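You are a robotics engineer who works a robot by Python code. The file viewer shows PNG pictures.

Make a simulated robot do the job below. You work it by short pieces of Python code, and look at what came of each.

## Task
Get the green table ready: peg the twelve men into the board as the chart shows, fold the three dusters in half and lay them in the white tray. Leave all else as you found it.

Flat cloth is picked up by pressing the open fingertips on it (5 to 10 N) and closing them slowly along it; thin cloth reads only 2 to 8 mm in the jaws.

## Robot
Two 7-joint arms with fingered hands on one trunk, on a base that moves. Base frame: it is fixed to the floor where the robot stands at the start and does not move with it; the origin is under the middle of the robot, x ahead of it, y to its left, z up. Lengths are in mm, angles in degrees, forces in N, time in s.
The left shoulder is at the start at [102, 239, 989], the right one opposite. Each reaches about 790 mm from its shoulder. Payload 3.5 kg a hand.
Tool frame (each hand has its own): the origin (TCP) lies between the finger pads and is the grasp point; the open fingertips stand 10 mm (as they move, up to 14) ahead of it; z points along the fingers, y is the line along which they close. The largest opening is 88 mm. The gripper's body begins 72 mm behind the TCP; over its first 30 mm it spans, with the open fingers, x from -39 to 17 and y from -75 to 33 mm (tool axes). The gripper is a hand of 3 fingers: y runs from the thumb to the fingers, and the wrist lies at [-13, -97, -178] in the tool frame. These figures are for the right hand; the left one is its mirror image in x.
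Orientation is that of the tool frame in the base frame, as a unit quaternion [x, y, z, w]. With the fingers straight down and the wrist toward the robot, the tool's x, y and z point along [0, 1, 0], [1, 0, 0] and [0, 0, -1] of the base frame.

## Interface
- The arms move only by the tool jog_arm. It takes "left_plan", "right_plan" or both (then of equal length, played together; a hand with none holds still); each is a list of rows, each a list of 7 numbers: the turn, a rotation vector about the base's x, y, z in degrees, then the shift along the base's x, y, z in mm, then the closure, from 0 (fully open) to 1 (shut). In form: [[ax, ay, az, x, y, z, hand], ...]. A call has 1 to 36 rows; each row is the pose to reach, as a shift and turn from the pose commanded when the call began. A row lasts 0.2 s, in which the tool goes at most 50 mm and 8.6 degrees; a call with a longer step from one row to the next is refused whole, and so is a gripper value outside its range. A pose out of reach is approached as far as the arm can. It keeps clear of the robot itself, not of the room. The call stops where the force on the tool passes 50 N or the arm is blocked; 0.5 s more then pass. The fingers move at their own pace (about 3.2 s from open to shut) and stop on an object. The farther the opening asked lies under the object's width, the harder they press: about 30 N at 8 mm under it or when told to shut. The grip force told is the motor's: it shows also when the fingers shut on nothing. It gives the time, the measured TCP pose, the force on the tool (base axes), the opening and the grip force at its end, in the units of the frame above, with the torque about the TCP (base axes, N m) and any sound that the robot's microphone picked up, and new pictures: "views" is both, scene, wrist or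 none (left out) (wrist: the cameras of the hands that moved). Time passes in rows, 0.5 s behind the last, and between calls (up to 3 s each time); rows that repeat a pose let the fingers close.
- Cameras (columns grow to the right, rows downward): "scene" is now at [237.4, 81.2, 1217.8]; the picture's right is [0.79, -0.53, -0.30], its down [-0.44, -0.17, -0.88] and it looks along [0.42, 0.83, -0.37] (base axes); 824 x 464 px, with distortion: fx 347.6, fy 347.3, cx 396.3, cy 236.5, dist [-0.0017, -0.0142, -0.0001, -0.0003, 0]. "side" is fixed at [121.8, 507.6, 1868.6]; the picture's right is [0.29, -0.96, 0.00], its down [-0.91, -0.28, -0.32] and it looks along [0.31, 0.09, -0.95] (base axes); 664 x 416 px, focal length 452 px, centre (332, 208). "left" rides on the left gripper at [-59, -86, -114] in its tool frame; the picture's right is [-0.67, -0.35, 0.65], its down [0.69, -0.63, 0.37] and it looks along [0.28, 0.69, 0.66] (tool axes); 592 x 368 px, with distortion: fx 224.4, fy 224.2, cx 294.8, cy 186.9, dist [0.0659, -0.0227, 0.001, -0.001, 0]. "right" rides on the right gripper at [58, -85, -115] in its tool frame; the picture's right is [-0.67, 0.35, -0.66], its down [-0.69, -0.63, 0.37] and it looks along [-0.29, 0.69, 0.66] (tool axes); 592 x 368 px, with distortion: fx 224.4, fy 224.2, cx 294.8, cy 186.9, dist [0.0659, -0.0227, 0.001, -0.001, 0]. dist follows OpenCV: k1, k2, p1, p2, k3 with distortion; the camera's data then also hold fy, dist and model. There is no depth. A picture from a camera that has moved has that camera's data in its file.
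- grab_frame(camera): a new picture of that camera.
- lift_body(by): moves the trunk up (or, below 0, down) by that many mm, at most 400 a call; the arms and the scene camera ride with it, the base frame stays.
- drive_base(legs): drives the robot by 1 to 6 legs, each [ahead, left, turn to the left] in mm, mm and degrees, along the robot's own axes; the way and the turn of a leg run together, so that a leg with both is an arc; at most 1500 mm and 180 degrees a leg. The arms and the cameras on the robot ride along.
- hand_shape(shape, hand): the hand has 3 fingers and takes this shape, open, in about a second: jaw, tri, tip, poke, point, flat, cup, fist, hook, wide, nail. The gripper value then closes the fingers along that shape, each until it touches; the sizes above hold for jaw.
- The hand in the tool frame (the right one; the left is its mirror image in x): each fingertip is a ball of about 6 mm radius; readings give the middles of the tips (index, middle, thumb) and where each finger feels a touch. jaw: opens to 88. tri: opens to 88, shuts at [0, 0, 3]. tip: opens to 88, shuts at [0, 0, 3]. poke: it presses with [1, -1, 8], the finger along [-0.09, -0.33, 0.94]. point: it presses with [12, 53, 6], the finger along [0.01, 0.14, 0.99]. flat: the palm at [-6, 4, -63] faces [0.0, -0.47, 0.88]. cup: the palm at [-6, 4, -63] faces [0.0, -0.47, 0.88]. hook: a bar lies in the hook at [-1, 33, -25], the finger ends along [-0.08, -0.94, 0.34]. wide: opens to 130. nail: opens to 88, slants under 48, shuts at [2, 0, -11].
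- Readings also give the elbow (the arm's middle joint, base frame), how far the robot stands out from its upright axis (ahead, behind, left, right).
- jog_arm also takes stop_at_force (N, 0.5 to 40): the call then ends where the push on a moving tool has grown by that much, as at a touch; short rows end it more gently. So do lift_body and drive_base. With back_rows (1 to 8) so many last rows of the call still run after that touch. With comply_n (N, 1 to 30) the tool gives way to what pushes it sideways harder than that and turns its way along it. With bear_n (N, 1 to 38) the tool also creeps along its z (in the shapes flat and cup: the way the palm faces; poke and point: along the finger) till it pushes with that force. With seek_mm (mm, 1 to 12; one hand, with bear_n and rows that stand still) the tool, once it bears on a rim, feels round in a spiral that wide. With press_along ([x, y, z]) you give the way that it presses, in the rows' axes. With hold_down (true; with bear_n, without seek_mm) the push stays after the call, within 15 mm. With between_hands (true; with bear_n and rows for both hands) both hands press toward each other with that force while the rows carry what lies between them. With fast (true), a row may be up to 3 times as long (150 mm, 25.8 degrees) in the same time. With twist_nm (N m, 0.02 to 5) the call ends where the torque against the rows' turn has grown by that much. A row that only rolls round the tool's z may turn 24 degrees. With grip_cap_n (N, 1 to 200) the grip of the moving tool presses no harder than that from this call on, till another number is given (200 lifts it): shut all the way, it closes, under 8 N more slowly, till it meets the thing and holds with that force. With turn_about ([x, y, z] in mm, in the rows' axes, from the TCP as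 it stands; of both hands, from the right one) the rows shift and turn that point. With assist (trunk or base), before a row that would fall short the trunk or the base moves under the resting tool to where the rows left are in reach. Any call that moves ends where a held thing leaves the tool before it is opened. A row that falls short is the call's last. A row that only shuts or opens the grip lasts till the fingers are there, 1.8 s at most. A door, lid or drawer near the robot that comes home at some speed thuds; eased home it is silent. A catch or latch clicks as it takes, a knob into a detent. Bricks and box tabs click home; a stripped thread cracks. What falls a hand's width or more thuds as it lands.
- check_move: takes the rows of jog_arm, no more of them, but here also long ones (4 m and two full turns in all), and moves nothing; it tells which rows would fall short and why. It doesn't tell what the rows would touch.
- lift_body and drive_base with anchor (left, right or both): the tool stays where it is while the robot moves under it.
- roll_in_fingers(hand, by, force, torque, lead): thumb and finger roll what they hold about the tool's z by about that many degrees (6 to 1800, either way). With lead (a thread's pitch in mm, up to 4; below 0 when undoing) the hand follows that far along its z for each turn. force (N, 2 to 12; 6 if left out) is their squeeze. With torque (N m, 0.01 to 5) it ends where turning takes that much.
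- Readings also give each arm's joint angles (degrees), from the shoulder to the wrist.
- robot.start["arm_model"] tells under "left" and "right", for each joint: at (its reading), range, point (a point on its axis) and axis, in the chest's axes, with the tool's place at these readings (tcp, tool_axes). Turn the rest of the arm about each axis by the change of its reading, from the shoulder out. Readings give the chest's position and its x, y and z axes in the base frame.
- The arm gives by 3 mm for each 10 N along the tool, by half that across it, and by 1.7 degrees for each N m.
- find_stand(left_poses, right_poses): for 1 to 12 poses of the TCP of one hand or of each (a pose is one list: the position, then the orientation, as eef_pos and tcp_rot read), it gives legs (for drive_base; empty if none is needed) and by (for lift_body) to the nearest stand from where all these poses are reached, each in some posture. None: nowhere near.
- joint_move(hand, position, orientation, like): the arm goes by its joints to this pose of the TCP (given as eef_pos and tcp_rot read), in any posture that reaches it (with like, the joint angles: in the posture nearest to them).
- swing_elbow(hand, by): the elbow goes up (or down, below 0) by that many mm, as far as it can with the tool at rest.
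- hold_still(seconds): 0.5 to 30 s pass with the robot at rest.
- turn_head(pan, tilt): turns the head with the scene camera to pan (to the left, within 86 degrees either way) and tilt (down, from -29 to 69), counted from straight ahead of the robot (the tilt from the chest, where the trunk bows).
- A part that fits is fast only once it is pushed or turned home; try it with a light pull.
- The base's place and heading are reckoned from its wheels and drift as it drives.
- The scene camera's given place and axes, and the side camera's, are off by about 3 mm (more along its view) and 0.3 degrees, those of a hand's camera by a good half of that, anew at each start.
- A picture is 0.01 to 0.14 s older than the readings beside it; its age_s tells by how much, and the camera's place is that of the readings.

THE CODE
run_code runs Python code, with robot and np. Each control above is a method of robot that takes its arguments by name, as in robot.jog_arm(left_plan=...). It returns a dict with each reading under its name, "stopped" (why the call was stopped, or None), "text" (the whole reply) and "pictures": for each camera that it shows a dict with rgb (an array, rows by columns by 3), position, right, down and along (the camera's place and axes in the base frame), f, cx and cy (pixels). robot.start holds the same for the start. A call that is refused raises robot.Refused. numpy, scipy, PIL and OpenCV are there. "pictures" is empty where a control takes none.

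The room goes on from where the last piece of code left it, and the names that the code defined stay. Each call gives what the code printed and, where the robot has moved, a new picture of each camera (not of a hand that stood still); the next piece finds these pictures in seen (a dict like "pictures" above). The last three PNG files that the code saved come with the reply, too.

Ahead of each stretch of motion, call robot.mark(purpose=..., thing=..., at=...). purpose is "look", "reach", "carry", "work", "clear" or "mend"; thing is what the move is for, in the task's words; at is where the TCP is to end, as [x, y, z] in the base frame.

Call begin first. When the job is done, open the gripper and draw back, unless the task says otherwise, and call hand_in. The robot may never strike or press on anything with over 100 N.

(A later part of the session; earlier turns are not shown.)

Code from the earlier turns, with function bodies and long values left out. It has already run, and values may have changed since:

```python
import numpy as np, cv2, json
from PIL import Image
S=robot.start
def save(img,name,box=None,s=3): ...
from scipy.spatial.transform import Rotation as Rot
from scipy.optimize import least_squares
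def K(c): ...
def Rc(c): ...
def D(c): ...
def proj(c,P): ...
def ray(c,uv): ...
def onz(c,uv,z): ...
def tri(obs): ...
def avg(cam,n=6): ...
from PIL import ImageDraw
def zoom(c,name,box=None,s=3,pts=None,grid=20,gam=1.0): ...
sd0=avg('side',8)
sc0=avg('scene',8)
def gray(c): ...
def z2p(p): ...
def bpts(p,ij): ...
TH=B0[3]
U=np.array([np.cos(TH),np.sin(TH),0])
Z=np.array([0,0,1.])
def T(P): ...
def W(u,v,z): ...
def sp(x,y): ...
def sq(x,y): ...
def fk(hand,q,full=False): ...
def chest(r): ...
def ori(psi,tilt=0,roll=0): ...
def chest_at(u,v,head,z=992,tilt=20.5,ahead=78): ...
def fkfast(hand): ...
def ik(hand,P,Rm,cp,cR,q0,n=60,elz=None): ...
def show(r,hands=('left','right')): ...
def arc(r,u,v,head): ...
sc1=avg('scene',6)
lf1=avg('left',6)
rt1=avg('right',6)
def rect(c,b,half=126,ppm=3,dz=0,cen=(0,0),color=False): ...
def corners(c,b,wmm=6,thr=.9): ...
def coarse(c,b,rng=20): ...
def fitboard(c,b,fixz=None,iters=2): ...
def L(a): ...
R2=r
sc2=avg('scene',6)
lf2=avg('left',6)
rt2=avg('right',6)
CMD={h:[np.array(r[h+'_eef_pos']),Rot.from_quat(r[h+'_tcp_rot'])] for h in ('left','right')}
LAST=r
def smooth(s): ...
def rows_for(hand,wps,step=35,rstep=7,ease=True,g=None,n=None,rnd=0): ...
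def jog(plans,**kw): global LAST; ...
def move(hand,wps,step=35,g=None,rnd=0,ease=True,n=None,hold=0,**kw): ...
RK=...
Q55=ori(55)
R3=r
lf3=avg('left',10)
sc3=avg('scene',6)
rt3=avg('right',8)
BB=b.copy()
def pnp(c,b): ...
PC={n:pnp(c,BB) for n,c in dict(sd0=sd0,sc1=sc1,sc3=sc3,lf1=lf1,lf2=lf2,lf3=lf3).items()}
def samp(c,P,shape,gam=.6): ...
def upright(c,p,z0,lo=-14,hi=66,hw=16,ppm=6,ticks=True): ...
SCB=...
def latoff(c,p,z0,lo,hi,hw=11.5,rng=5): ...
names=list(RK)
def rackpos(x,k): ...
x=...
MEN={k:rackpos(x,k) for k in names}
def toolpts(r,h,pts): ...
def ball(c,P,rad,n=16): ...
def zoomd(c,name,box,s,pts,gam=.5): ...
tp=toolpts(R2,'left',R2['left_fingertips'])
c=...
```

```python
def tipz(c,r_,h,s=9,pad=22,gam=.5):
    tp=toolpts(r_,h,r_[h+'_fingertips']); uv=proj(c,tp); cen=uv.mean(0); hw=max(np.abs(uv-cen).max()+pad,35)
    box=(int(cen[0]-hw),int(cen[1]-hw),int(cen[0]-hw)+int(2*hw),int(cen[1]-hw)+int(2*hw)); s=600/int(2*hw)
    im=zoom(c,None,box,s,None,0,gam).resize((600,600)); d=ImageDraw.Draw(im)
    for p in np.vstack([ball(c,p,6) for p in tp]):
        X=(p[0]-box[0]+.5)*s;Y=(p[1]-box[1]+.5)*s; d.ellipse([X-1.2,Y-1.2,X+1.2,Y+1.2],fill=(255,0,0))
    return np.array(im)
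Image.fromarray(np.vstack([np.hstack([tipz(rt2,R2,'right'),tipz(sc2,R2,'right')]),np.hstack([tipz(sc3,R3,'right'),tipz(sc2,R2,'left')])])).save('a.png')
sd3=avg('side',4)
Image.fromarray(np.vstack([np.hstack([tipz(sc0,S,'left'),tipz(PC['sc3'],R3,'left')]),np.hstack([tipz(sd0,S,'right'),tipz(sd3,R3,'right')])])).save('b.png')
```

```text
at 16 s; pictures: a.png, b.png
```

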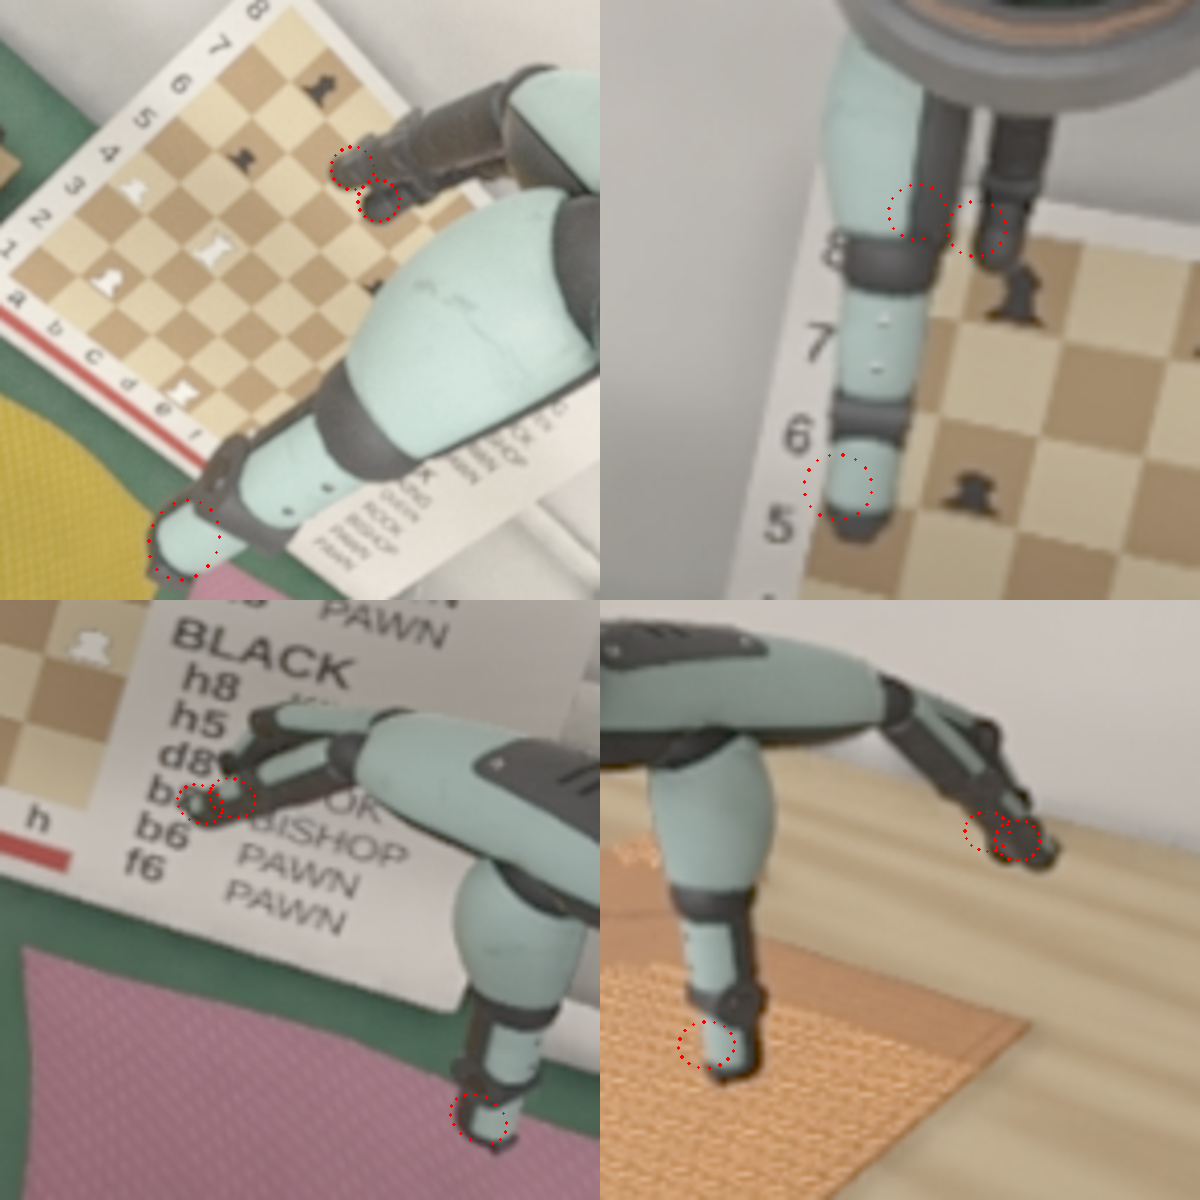

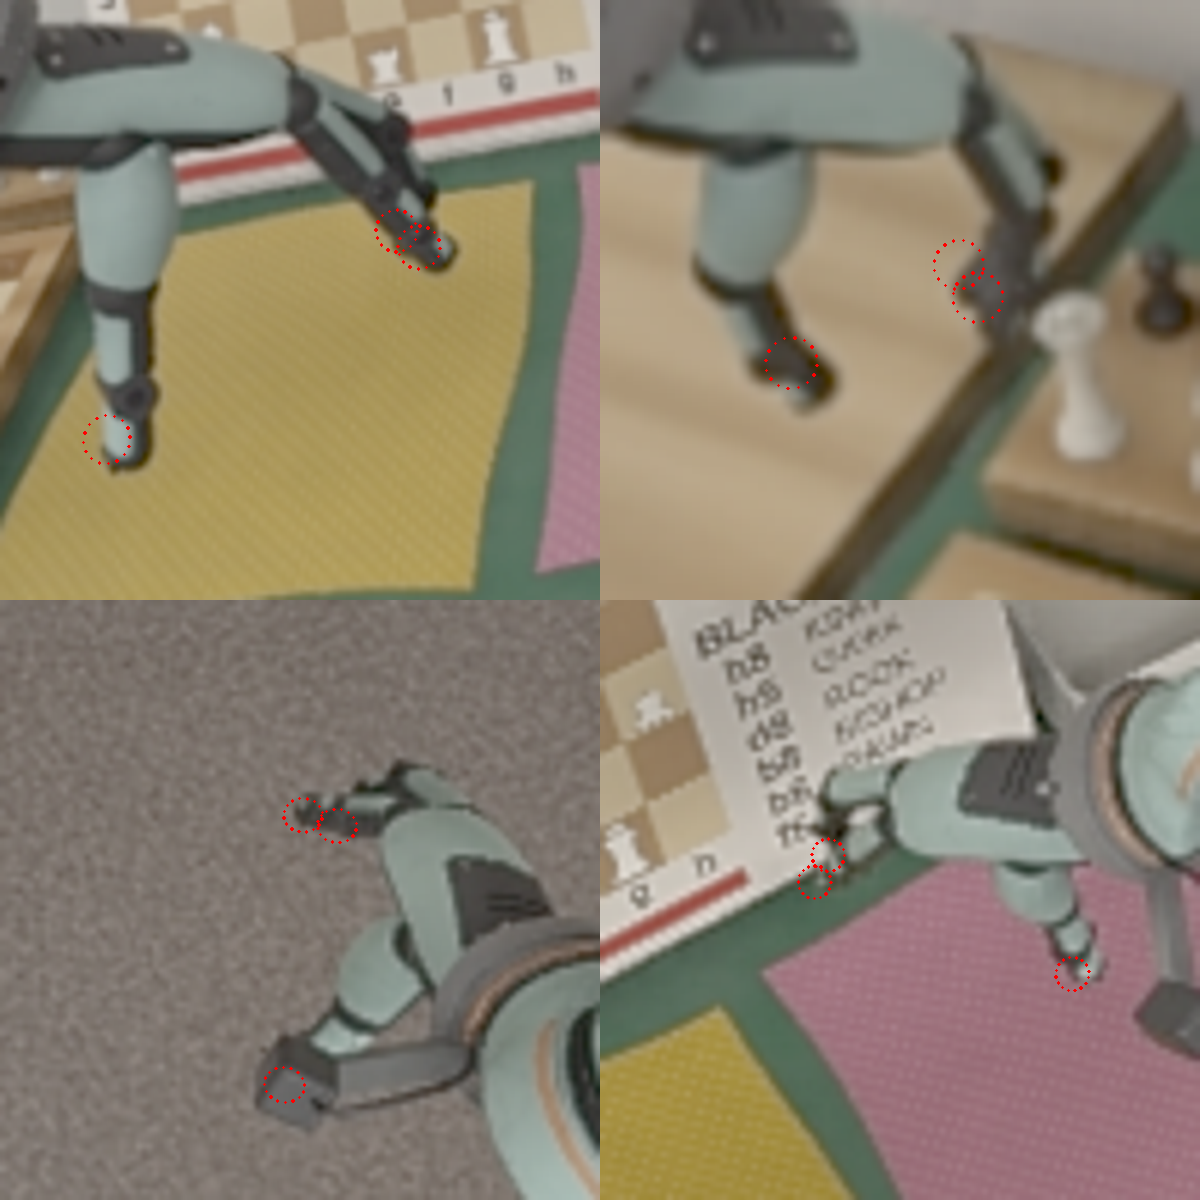

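```python
def crop_pts(c,box,s,pts,gam=.45):
    im=zoom(c,None,box,s,None,5,gam); d=ImageDraw.Draw(im)
    for p in pts:
        X=(p[0]-box[0]+.5)*s;Y=(p[1]-box[1]+.5)*s; d.ellipse([X-1.5,Y-1.5,X+1.5,Y+1.5],fill=(255,0,0))
    return np.array(im)
def tb(c,r_,h): return np.vstack([ball(c,p,6) for p in toolpts(r_,h,r_[h+'_fingertips'])])
A=np.hstack([crop_pts(rt2,(288,165,328,205),16,tb(rt2,R2,'right')),crop_pts(lf2,(262,165,302,205),16,tb(lf2,R2,'left'))])
B=np.hstack([crop_pts(rt2,(225,285,265,325),16,tb(rt2,R2,'right')),crop_pts(lf2,(325,285,365,325),16,tb(lf2,R2,'left'))])
Image.fromarray(np.vstack([A,B])).save('a.png')
Q=Rot.from_quat(R2['right_tcp_rot']); print(Q.inv().apply(rt2['position']-np.array(R2['right_eef_pos'])),Q.inv().apply(Rc(rt2)))
print(proj(rt2,toolpts(R2,'right',R2['right_fingertips'])),proj(lf2,toolpts(R2,'left',R2['left_fingertips'])))
Image.fromarray(crop_pts(PC['sc3'],(300,235,365,300),14,tb(PC['sc3'],R3,'left'))).save('b.png')
```

```text
[  58.167  -84.219 -115.575] [[-0.669  0.349 -0.656]
 [-0.686 -0.63   0.364]
 [-0.286  0.694  0.661]]
[[301.391 180.716]
 [310.22  191.699]
 [244.296 306.735]] [[284.268 179.33 ]
 [273.416 191.115]
 [336.796 304.41 ]]
at 16 s; pictures: a.png, b.png
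```

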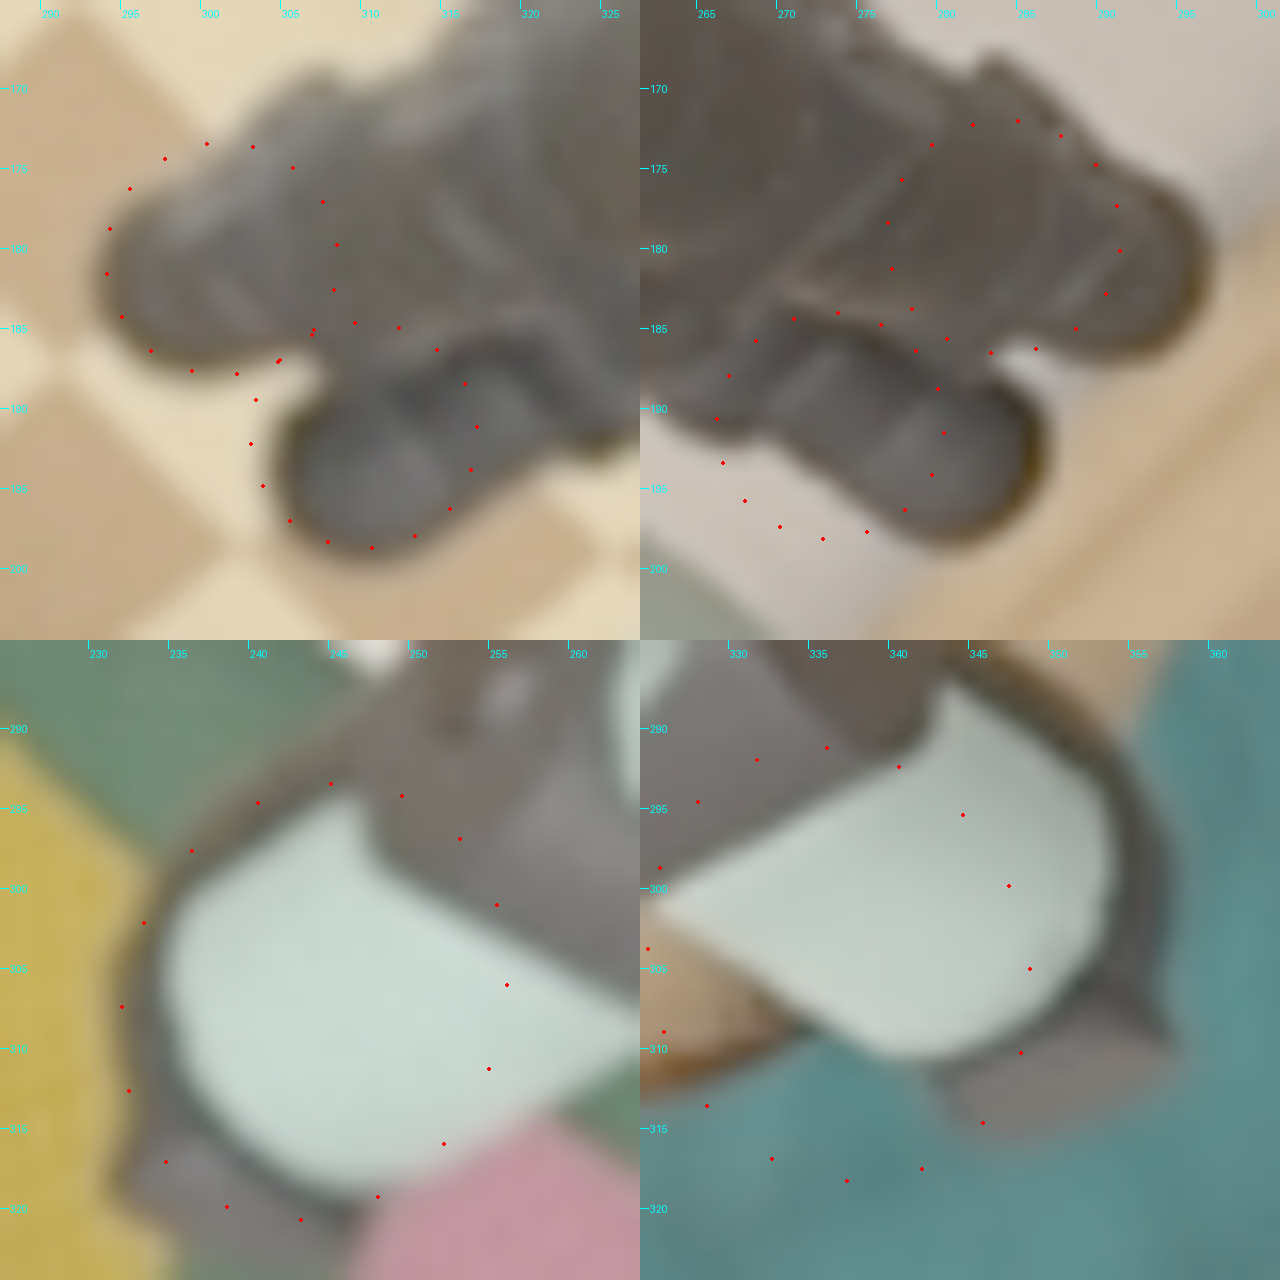

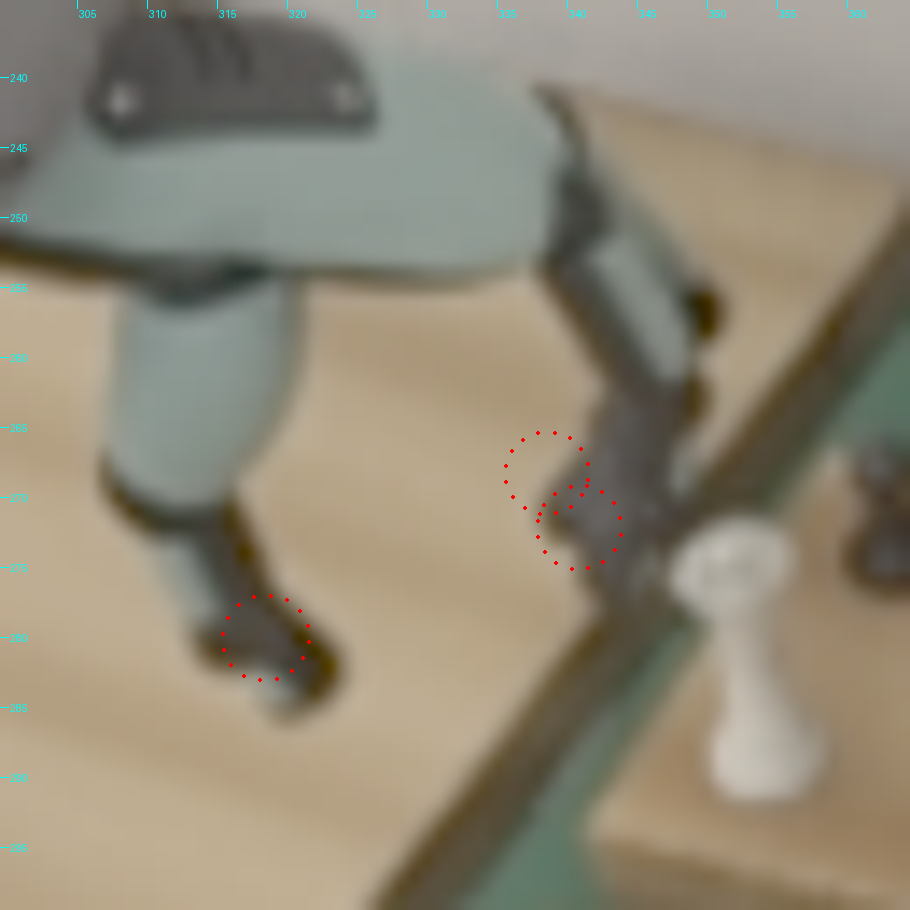

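```python
def adj(c,x,Q=None):
    """shift (mm) and turn (mrad) in the camera's own axes"""
    R0=Rc(c); R=Rot.from_rotvec(np.array(x[3:6])/1000).as_matrix().T@R0
    d=dict(c); d.update(position=np.array(c['position'])+np.array(x[:3])@R0,right=R[0],down=R[1],along=R[2]); return d
def wshift(c,e):
    d=dict(c); Rr=Rot.from_rotvec(np.array(e[3:6])/1000).as_matrix(); R=Rc(c)@Rr.T
    d.update(position=np.array(c['position'])+e[:3],right=R[0],down=R[1],along=R[2]); return d
def getc(c,b): 
    g=fitboard(c,coarse(c,b,8)[0])[0] if c.get('co',1) else b
    return corners(c,g)
g=BB.copy()
CO={'lf2':getc(lf2,g),'lf3':getc(lf3,g),'sc3':getc(sc3,g),'sc2':getc(sc2,g),'lf1':getc(lf1,g),'sc1':getc(sc1,g),'rt1':getc(dict(rt1,co=1),g)}
def res(x):
    b=np.r_[x[:4],28]; ml,mr,ms=x[4:10],x[10:16],x[16:22]; e=x[22:52].reshape(5,6); od=x[52:55]; dv=x[55:58]
    b1=b.copy(); b1[[0,1,3]]+=od*[1,1,1e-3]
    o=[ml[:3]/1.8,ml[3:]/3,mr[:3]/1.8,mr[3:]/3,ms[:3]/3,ms[3:]/5,(e[:,:3]/.7).ravel(),(e[:,3:]/1.2).ravel(),od/2,(dv-[0,0,1])/[.5,1,1]]
    for nm,c,bb in [('lf2',wshift(adj(lf2,ml),e[0]),b),('lf3',wshift(adj(lf3,ml),e[1]),b),('lf1',wshift(adj(lf1,ml),e[0]),b1),('rt1',wshift(adj(rt1,mr),e[2]),b1),('sc3',adj(sc3,ms),b),('sc2',adj(sc2,ms),b),('sc1',adj(sc1,ms),b1)]:
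        o.append((proj(c,bpts(bb,CO[nm][0]))-CO[nm][1]).ravel()/.2)
    for c,r_,h,uv,s,ee in [(adj(lf2,ml),R2,'left',[(291.3,181.3),(280.7,192.8)],.8,0),(adj(lf3,ml),R3,'left',[(303.5,202.8),(291.3,214.5)],.8,0),(adj(rt2,mr),R2,'right',[(299.5,182),(310.3,194)],.8,0),(adj(sc3,ms),R3,'left',[(343.7,275.7),(341,270.8),(320.8,283)],.8,e[1,:3])]:
        t=np.array(r_[h+'_fingertips'])[:len(uv)]+dv*[1 if h=='left' else -1,1,1]
        o.append((proj(c,toolpts(r_,h,t)+ee)-np.array(uv)).ravel()/s)
    return np.concatenate(o)
x0=np.zeros(58); x0[:4]=BB[:4]; xs=np.ones(58); xs[3]=1e-3
rr=least_squares(res,x0,x_scale=xs); x=rr.x; sig=np.sqrt(np.diag(np.linalg.inv(rr.jac.T@rr.jac)))
print('board',T(x[:3]),np.degrees(x[3]-TH),sig[:3]); print('ml',x[4:10],'mr',x[10:16],'ms',x[16:22]); print(x[22:52].reshape(5,6)[:3],x[52:58]); print(rr.fun[-18:].round(1),rr.cost)
ML,MR,MS=x[4:10].copy(),x[10:16].copy(),x[16:22].copy()
for c in (lf2,lf3):
    b,e,n=fitboard(adj(c,ML),np.r_[x[:4],28]); print(T(b[:3]),np.degrees(b[3]-TH),e,n)
BB_old=BB.copy(); BB=b.copy()
```

```text
board [[ -6.006  -2.451 798.179]] 0.3822379123265688 [0.791 0.725 0.962]
ml [-4.125  0.417 -3.868  0.416  0.129 -2.046] mr [-0.465 -0.229  0.877  0.861 -0.125 -3.95 ] ms [-3.714 -0.669 -1.303  3.67   0.281 -0.207]
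[[ 0.598  0.474 -0.19  -0.149 -0.546 -0.075]
 [-0.784 -0.087 -0.013 -0.022  0.713  0.453]
 [ 0.392 -0.422  0.13  -0.485 -0.448  0.251]] [0.28  0.836 0.749 0.14  0.16  2.456]
[-0.2 -1.4 -0.4 -1.5 -0.4  1.4  0.1  0.3  0.9  0.4 -1.6 -1.  -1.4 -0.7 -0.9  0.5 -0.6 -0. ] 101.75457212267634
[[ -6.359  -3.374 798.365]] 0.3713421552640346 0.046324111603178494 46
[[ -5.393  -1.807 798.284]] 0.35040966122820794 0.05367394472430956 24
at 16 s; pictures: none, as the robot has not moved
```

```python
def toB(b,P):
    d=np.array(P)-b[:3]; c,s=np.cos(b[3]),np.sin(b[3]); return np.array([c*d[0]+s*d[1],-s*d[0]+c*d[1],d[2]])
def fromB(b,p):
    c,s=np.cos(b[3]),np.sin(b[3]); return b[:3]+np.array([c*p[0]-s*p[1],s*p[0]+c*p[1],p[2]])
MB={k:np.r_[toB(BB_old,MEN[k])[:2]*1.001,0] for k in names}
def sqB(s): return np.array([(ord(s[0])-97-3.5)*28,(int(s[1])-1-3.5)*28,0.])
GOAL={'wK':'g1','wQ':'c4','wR':'e1','wB':'b2','wP1':'a4','wP2':'h3','bK':'h8','bQ':'h5','bR':'d8','bB':'b8','bP1':'b6','bP2':'f6'}
OFF=np.array([2.0,0.7,0])
def tcp_for(P,h,off=None): return np.array(P)-Q55.apply(OFF if off is None else off)+h*Z
def lcam(n=4): return adj(avg('left',n),ML)
def scam(n=4): return adj(avg('scene',n),MS)
p=fromB(BB,MB['wQ']); print(T(p))
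r=move('left',[(tcp_for(p,68),Q55)],step=25); show(r,['left'])
c=lcam(); b,e,n=fitboard(c,BB); print(T(b[:3]),np.degrees(b[3]-TH),e,n)
p=fromB(b,MB['wQ']); print(latoff(c,p,p[2],-8,12)[:2], Q55.inv().apply(p-np.array(r['left_eef_pos'])))
zoomd(c,'a.png',(250,150,400,300),6,np.vstack([tb(c,r,'left'),proj(c,[p+Z*h for h in (0,10,20,30,45)])]))
```

```text
[[-117.328  168.155  798.284]]
t 18.0 stopped None
left T [-115.1  166.   868. ] F [0.6, -0.4, 1.2] w 34.3 g 0.0 q [ 41.  60. -24.  75. 101. -70.  -9.]
[[ -5.305  -1.657 798.134]] 0.35405737172502805 0.06525386808345163 9
(np.float64(0.1017950193465813), np.float64(0.937848938230821)) [ 3.101  0.675 69.866]
at 18 s; pictures: scene, left, side, a.png
```

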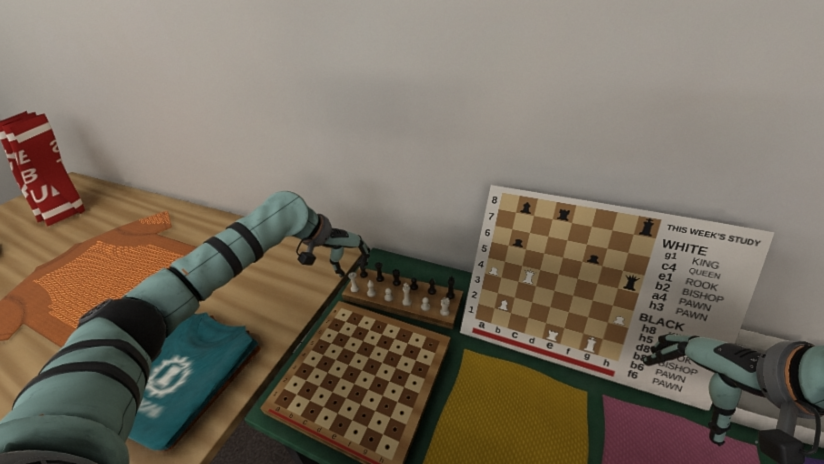

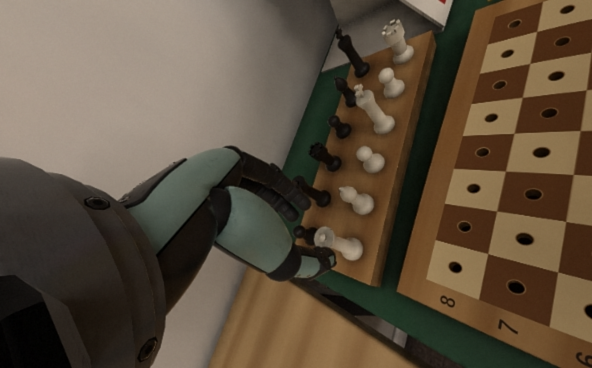

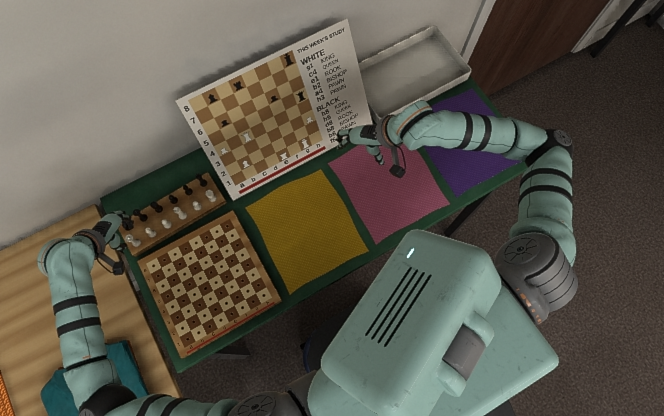

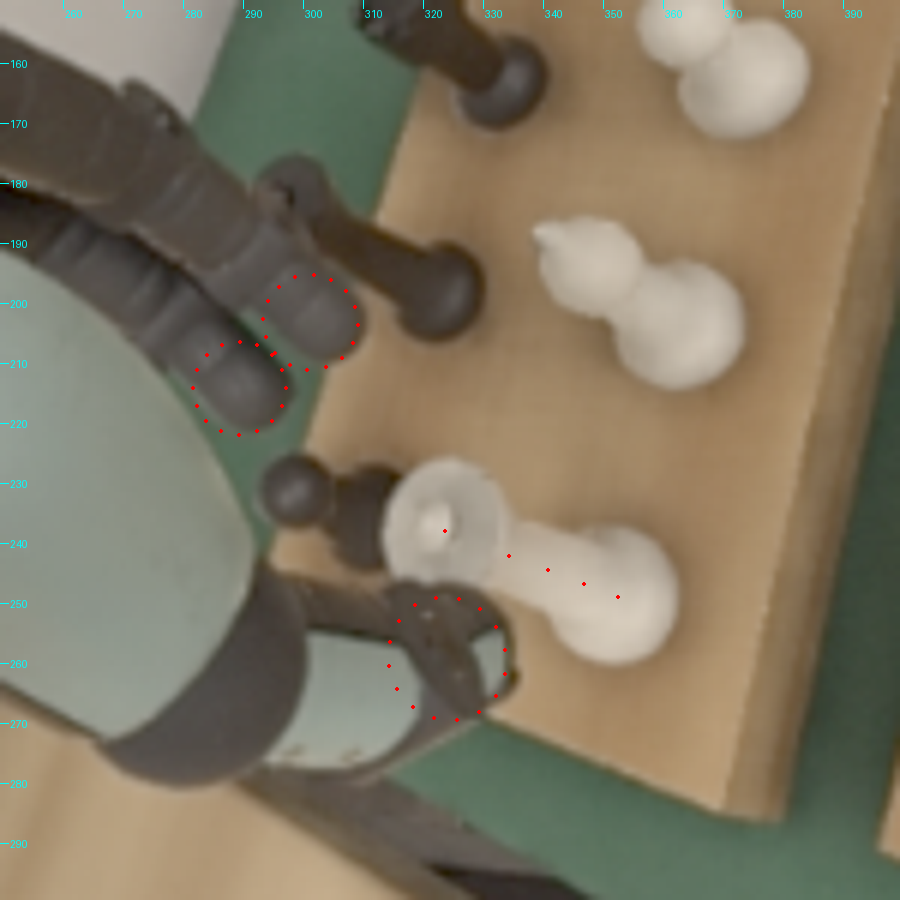

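```python
def sync(hand='left',rot=False):
    CMD[hand][0]=np.array(LAST[hand+'_eef_pos'],float)
    if rot: CMD[hand][1]=Rot.from_quat(LAST[hand+'_tcp_rot'])
sync()
r=move('left',[(tcp_for(p,23),Q55)],step=12,stop_at_force=6); show(r,['left']); print(T(tcp_for(p,23)))
c_pre=lcam(); R_pre=r
def grip(hand,g,n=1,**kw): return jog({hand:[[0,0,0,0,0,0,g]]*n},**kw)
if not r['stopped']:
    r=grip('left',1.0,2,grip_cap_n=12); print(r['text'][:900])
c_post=lcam(); R_post=r
box=(255,170,365,280)
Image.fromarray(np.hstack([crop_pts(c_pre,box,6,np.vstack([tb(c_pre,R_pre,'left'),proj(c_pre,[p+Z*h for h in (0,10,20,30,45)])])),crop_pts(c_post,box,6,np.vstack([tb(c_post,R_post,'left'),proj(c_post,[p+Z*h for h in (0,10,20,30,45)])]))])).save('a.png')
zoom(scam(),'b.png',(320,240,400,320),10,gam=.6)
```

```text
t 20.4 stopped None
left T [-116.5  166.6  820.5] F [0.5, -1.2, 1.4] w 34.3 g 0.0 q [ 39.  55. -24.  69.  98. -66. -16.]
[[-116.015  166.576  821.134]]
time: 22.4
left_eef_pos: [237.0, 1044.6, 820.7]
left_tcp_rot: [0.627, 0.779, 0.0, -0.001]
left_contact_force: [1.1, -1.7, 1.4]
left_mean force: [0.67, -1.24, 1.52]
left_moment: [0.28, 0.28, 0.06]
left_grip_width: 3.7
left_grasp_force: 8.4
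left_shape: jaw
left_fingertips: [[-5.4, 6.4, 2.9], [10.8, 6.1, 2.9], [0.4, -10.1, 2.4]]
left_touch: [[-2.3, 2.7, 3.7], [6.4, 2.7, 2.8], [1.4, -6.1, 2.0]]
left_joint angles: [38.7, 55.2, -24.5, 69.3, 98.2, -65.7, -15.9]
left_elbow: [-65.0, 831.0, 1024.0]
right_eef_pos: [552.5, 580.5, 960.0]
right_tcp_rot: [0.066, 0.998, -0.001, 0.0]
right_contact_force: [-1.6, 0.6, -0.6]
right_mean force: [-1.51, 0.59, -0.61]
right_moment: [-0.03, -0.09, -0.27]
right_grip_width: 88.1
right_grasp_force: 0.1
right_shape: jaw
right_fingertips: [[4.8, 49.8, 1.8], [-8.1, 50.2, 3.5], [-0.2, -50.6, 1.2]]
right_joint angles: [45.9, 58.7, -31.1, 125.5, 86.1, -90.5, 54.3]
right_e
at 22 s; pictures: scene, left, side, a.png, b.png
```

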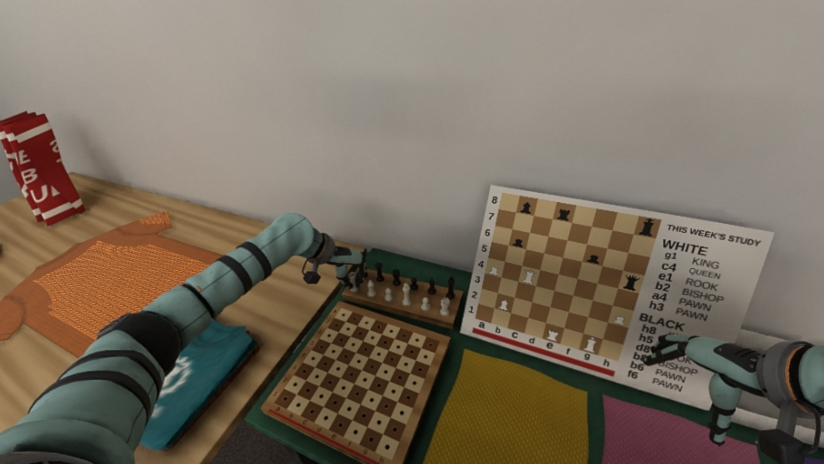

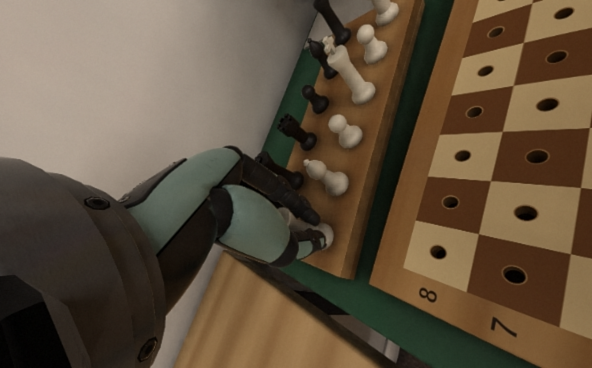

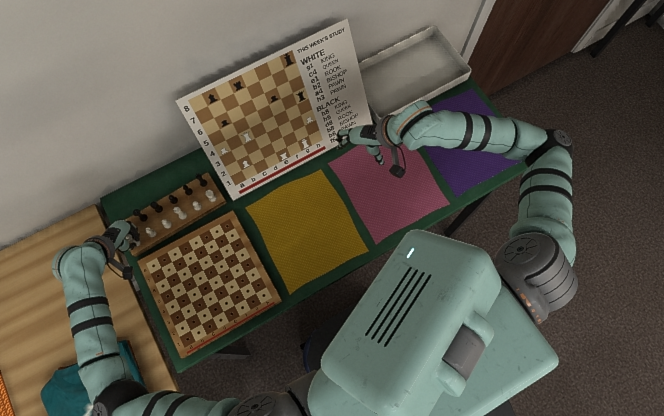

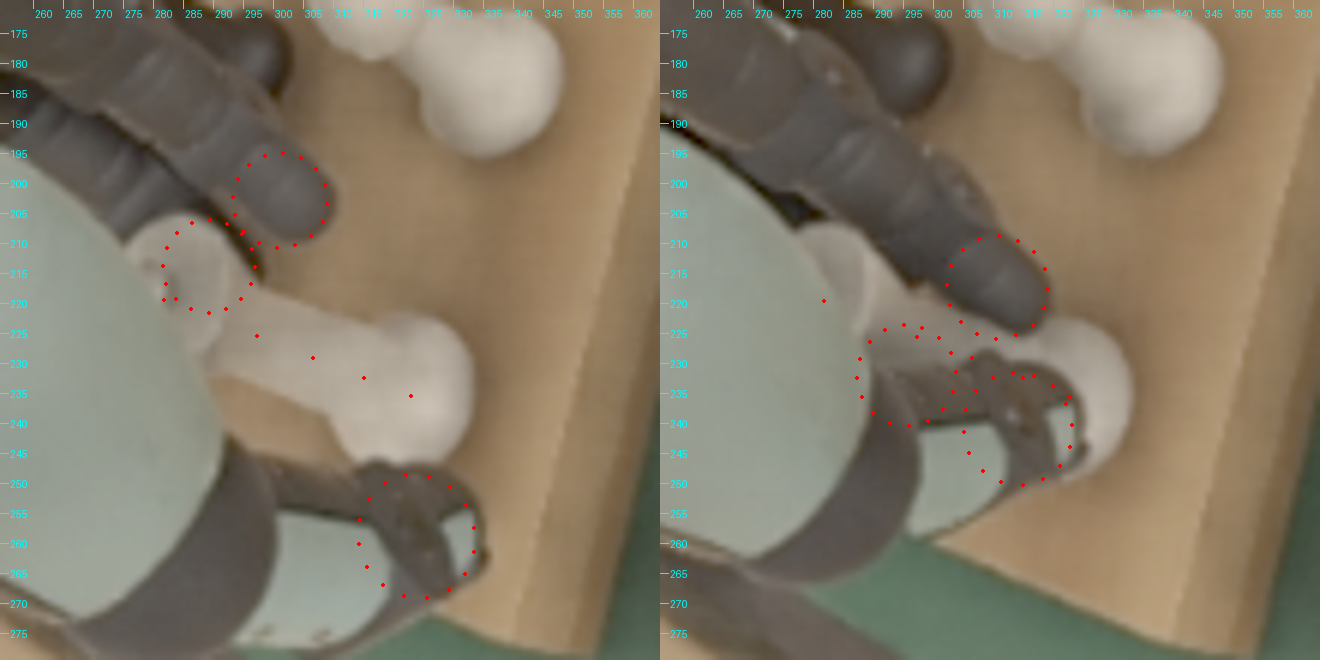

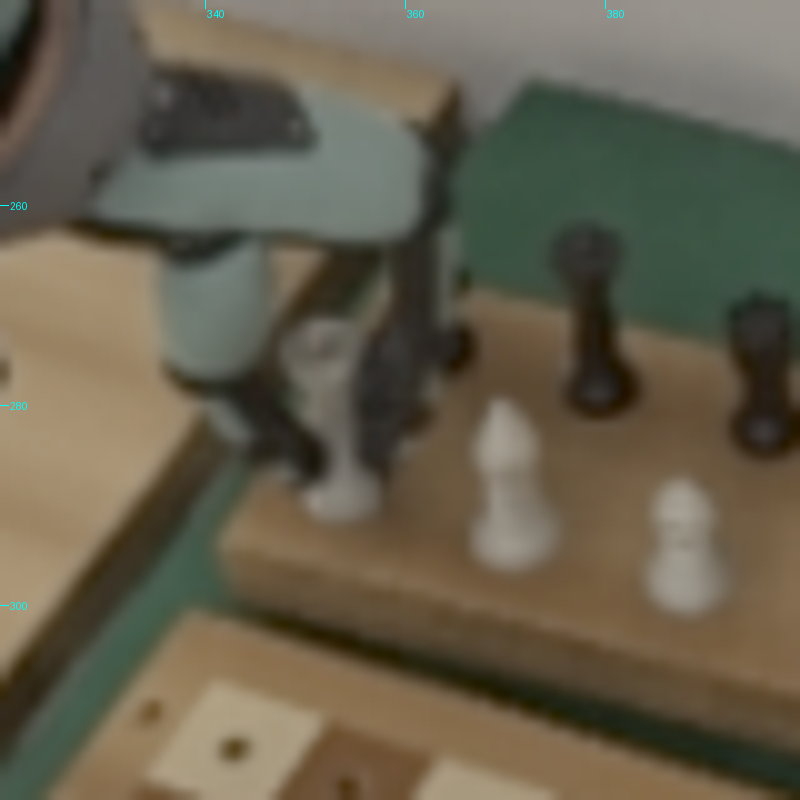

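```python
def brief(r,h='left'):
    print('t',r['time'],'stop:',r['stopped'],'| T',T(r[h+'_eef_pos'])[0].round(1),'F',r[h+'_contact_force'],r.get(h+'_mean force',''),'w',r[h+'_grip_width'],'g',r[h+'_grasp_force'],'tips',r[h+'_fingertips'],'touch',r.get(h+'_touch'),*[l for l in r['text'].split('\n') if any(w in l.lower() for w in ('sound','heard','click','thud','seek','sank','sunk'))])
robot.mark(purpose='carry',thing='white queen to c4',at=L(tcp_for(fromB(BB,sqB('c4')),23)))
P0=CMD['left'][0].copy()
r=jog({'left':[[0,0,0,0,0,z,1] for z in (2,6,11,17,24,30)]}); brief(r); print(r['text'][-400:])
c_up=lcam(); R_up=r
Image.fromarray(np.hstack([crop_pts(c_post,(265,180,375,290),6,[]),crop_pts(c_up,(265,180,375,290),6,[])])).save('a.png')
zoom(scam(),'b.png',(320,235,400,315),10,gam=.6)
```

```text
t 24.1 stop: None | T [-116.1  166.8  851.2] F [0.8, -1.5, 0.8]  w 4.1 g 8.6 tips [[-5.4, 5.7, 1.7], [9.4, 6.1, 2.6], [0.4, -10.1, 2.4]] touch [[-2.7, 2.5, 2.6], [6.2, 2.7, 3.5], [1.1, -6.2, 1.9]]
 -90.5, 54.3]
right_elbow: [620.0, 215.0, 1054.0]
left joints allow a turn about the tool's z of: [50.0, -160.0]
trunk travel left (down, up): [-237.0, 218.0]
robot x, y, heading: [121.6, 359.9, 47.1]
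stands out: [620.0, 260.0, 540.0, 530.0]
chest position: [128.5, 366.9, 1160.4]
chest axes: [[0.6778, 0.7238, -0.129], [-0.73, 0.6835, -0.0004], [0.0878, 0.0944, 0.9917]]
head pan, tilt: [25.0, 32.0]
at 24 s; pictures: scene, left, side, a.png, b.png
```

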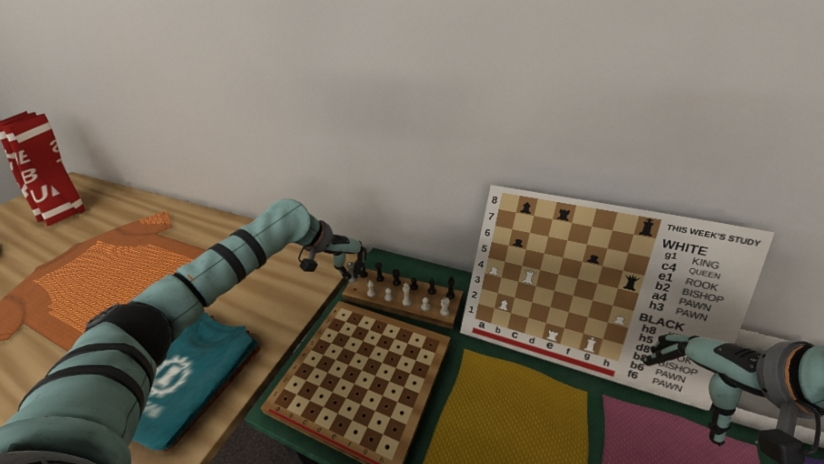

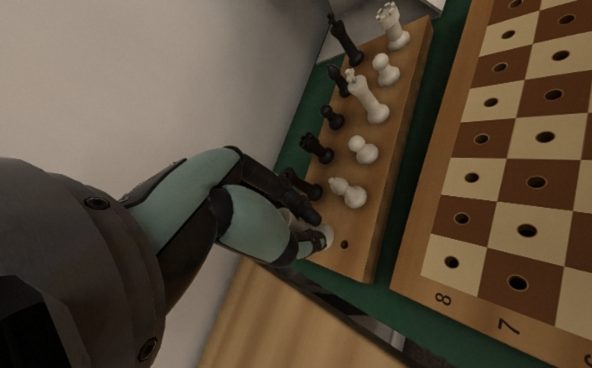

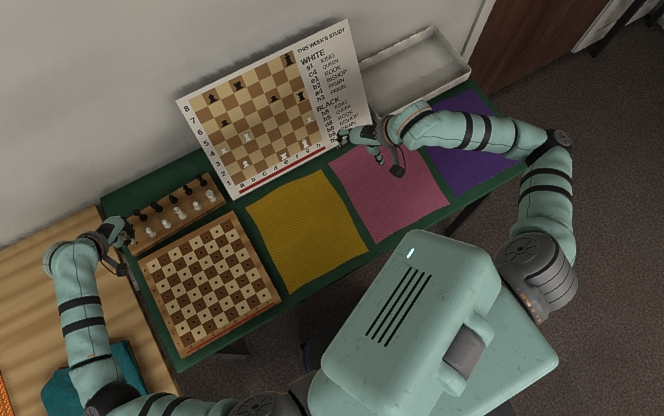

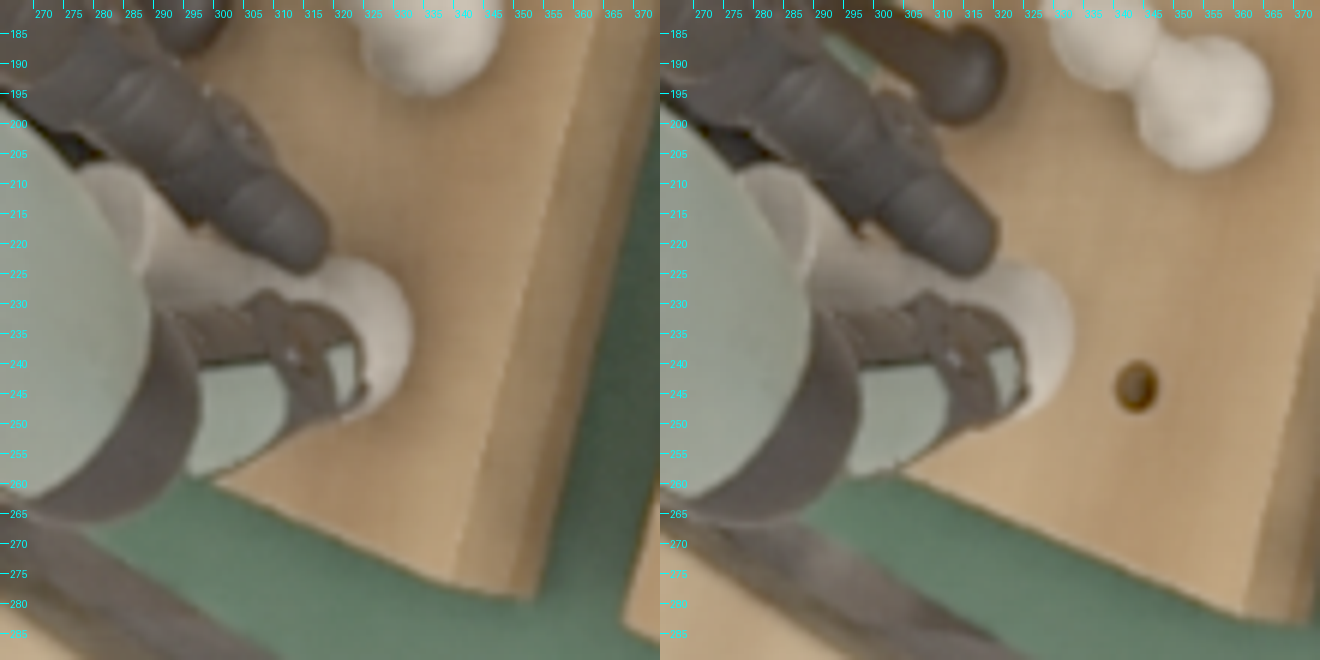

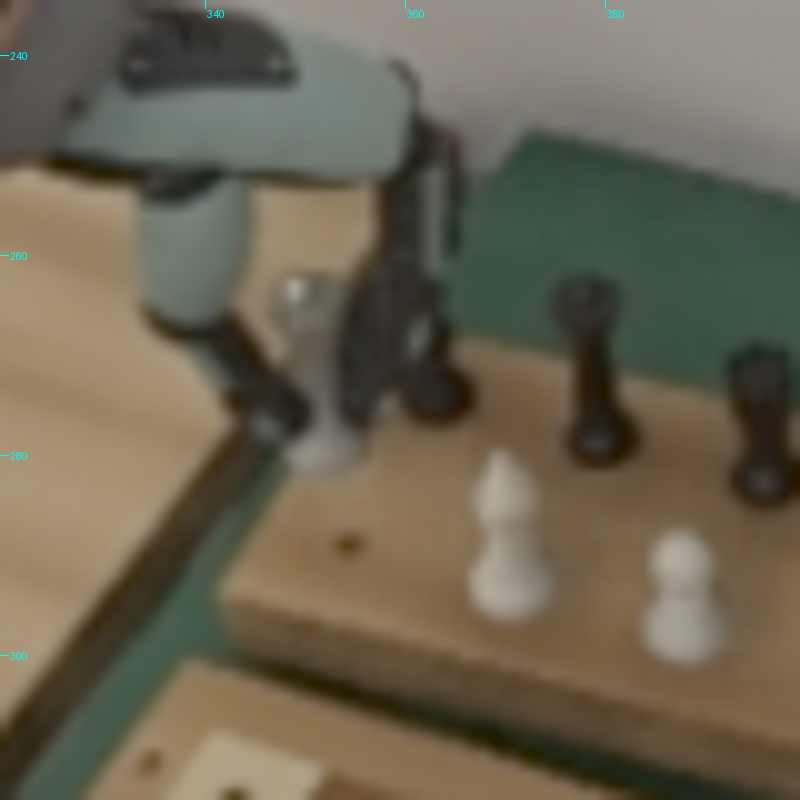

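```python
def intool(r,P,h='left'): return Rot.from_quat(r[h+'_tcp_rot']).inv().apply(np.array(P)-np.array(r[h+'_eef_pos']))
def holefit(c,b,pB):
    im=rect(c,b,8,8,cen=pB[:2]); im=cv2.GaussianBlur(im,(0,0),1.5); bg=np.median(im); lo=np.percentile(im,4)
    m=(im<(bg+lo)/2+.1*(bg-lo)).astype(np.uint8); n,lab,st,ce=cv2.connectedComponentsWithStats(m); k=1+np.argmax(st[1:,4])
    return np.array([(ce[k][0]+.5)/8-8,8-(ce[k][1]+.5)/8]),2*np.sqrt(st[k,4]/np.pi)/8
for c,r_ in ((c_pre,R_pre),(c_post,R_post),(c_up,R_up)):
    b,e,n=fitboard(c,BB); print(T(b[:3]),round(np.degrees(b[3]-TH),2),round(e,2),n,intool(r_,fromB(b,MB['wQ'])))
print(holefit(c_up,b,MB['wQ']),holefit(c_up,b,sqB('a8')),holefit(c_up,b,sqB('b7')))
b,e,n=fitboard(c_post,BB); foot=intool(R_post,fromB(b,MB['wQ']))
sync()
hole=fromB(BB,sqB('c4'))
r=move('left',[(hole-Q55.apply(foot)+18*Z,Q55)],step=30); brief(r)
c=lcam(); b,e,n=fitboard(c,BB); print(T(b[:3]),round(np.degrees(b[3]-TH),2),round(e,2),n); print('hole',intool(r,fromB(b,sqB('c4'))),'foot',foot)
Image.fromarray(np.hstack([crop_pts(c_up,(265,180,375,290),6,[]),crop_pts(c,(265,180,375,290),6,proj(c,[fromB(b,sqB('c4'))]))])).save('a.png')
zoom(scam(),'b.png',(290,290,390,390),8,gam=.6)
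zoom(avg('right'),'c.png',(0,0,260,120),4,gam=.6)
```

```text
[[ -5.396  -1.689 798.136]] 0.36 0.05 5 [ 1.61   0.852 22.369]
[[ -5.323  -1.751 798.128]] 0.36 0.05 5 [ 1.618  0.998 22.573]
[[ -5.302  -1.817 798.297]] 0.37 0.04 7 [ 1.548  0.553 52.907]
(array([ 0.27 , -0.058]), np.float64(7.296391468680871)) (array([0.03 , 0.027]), np.float64(7.0311808537343135)) (array([-0.046,  0.158]), np.float64(7.214129635032196))
t 26.3 stop: None | T [-46.5 -18.3 839.4] F [-0.1, 0.4, 0.8]  w 5.4 g 12.4 tips [[-3.4, 5.6, 3.4], [9.6, 4.7, 3.0], [-1.5, -9.1, 1.3]] touch [[-2.2, 3.0, 3.6], [7.3, 2.9, 4.7], [0.5, -5.2, 3.4]]
[[ -5.506  -1.937 797.877]] 0.36 0.11 36
hole [ 1.873  1.164 41.528] foot [ 1.618  0.998 22.573]
at 26 s; pictures: scene, left, side, a.png, b.png, c.png
```

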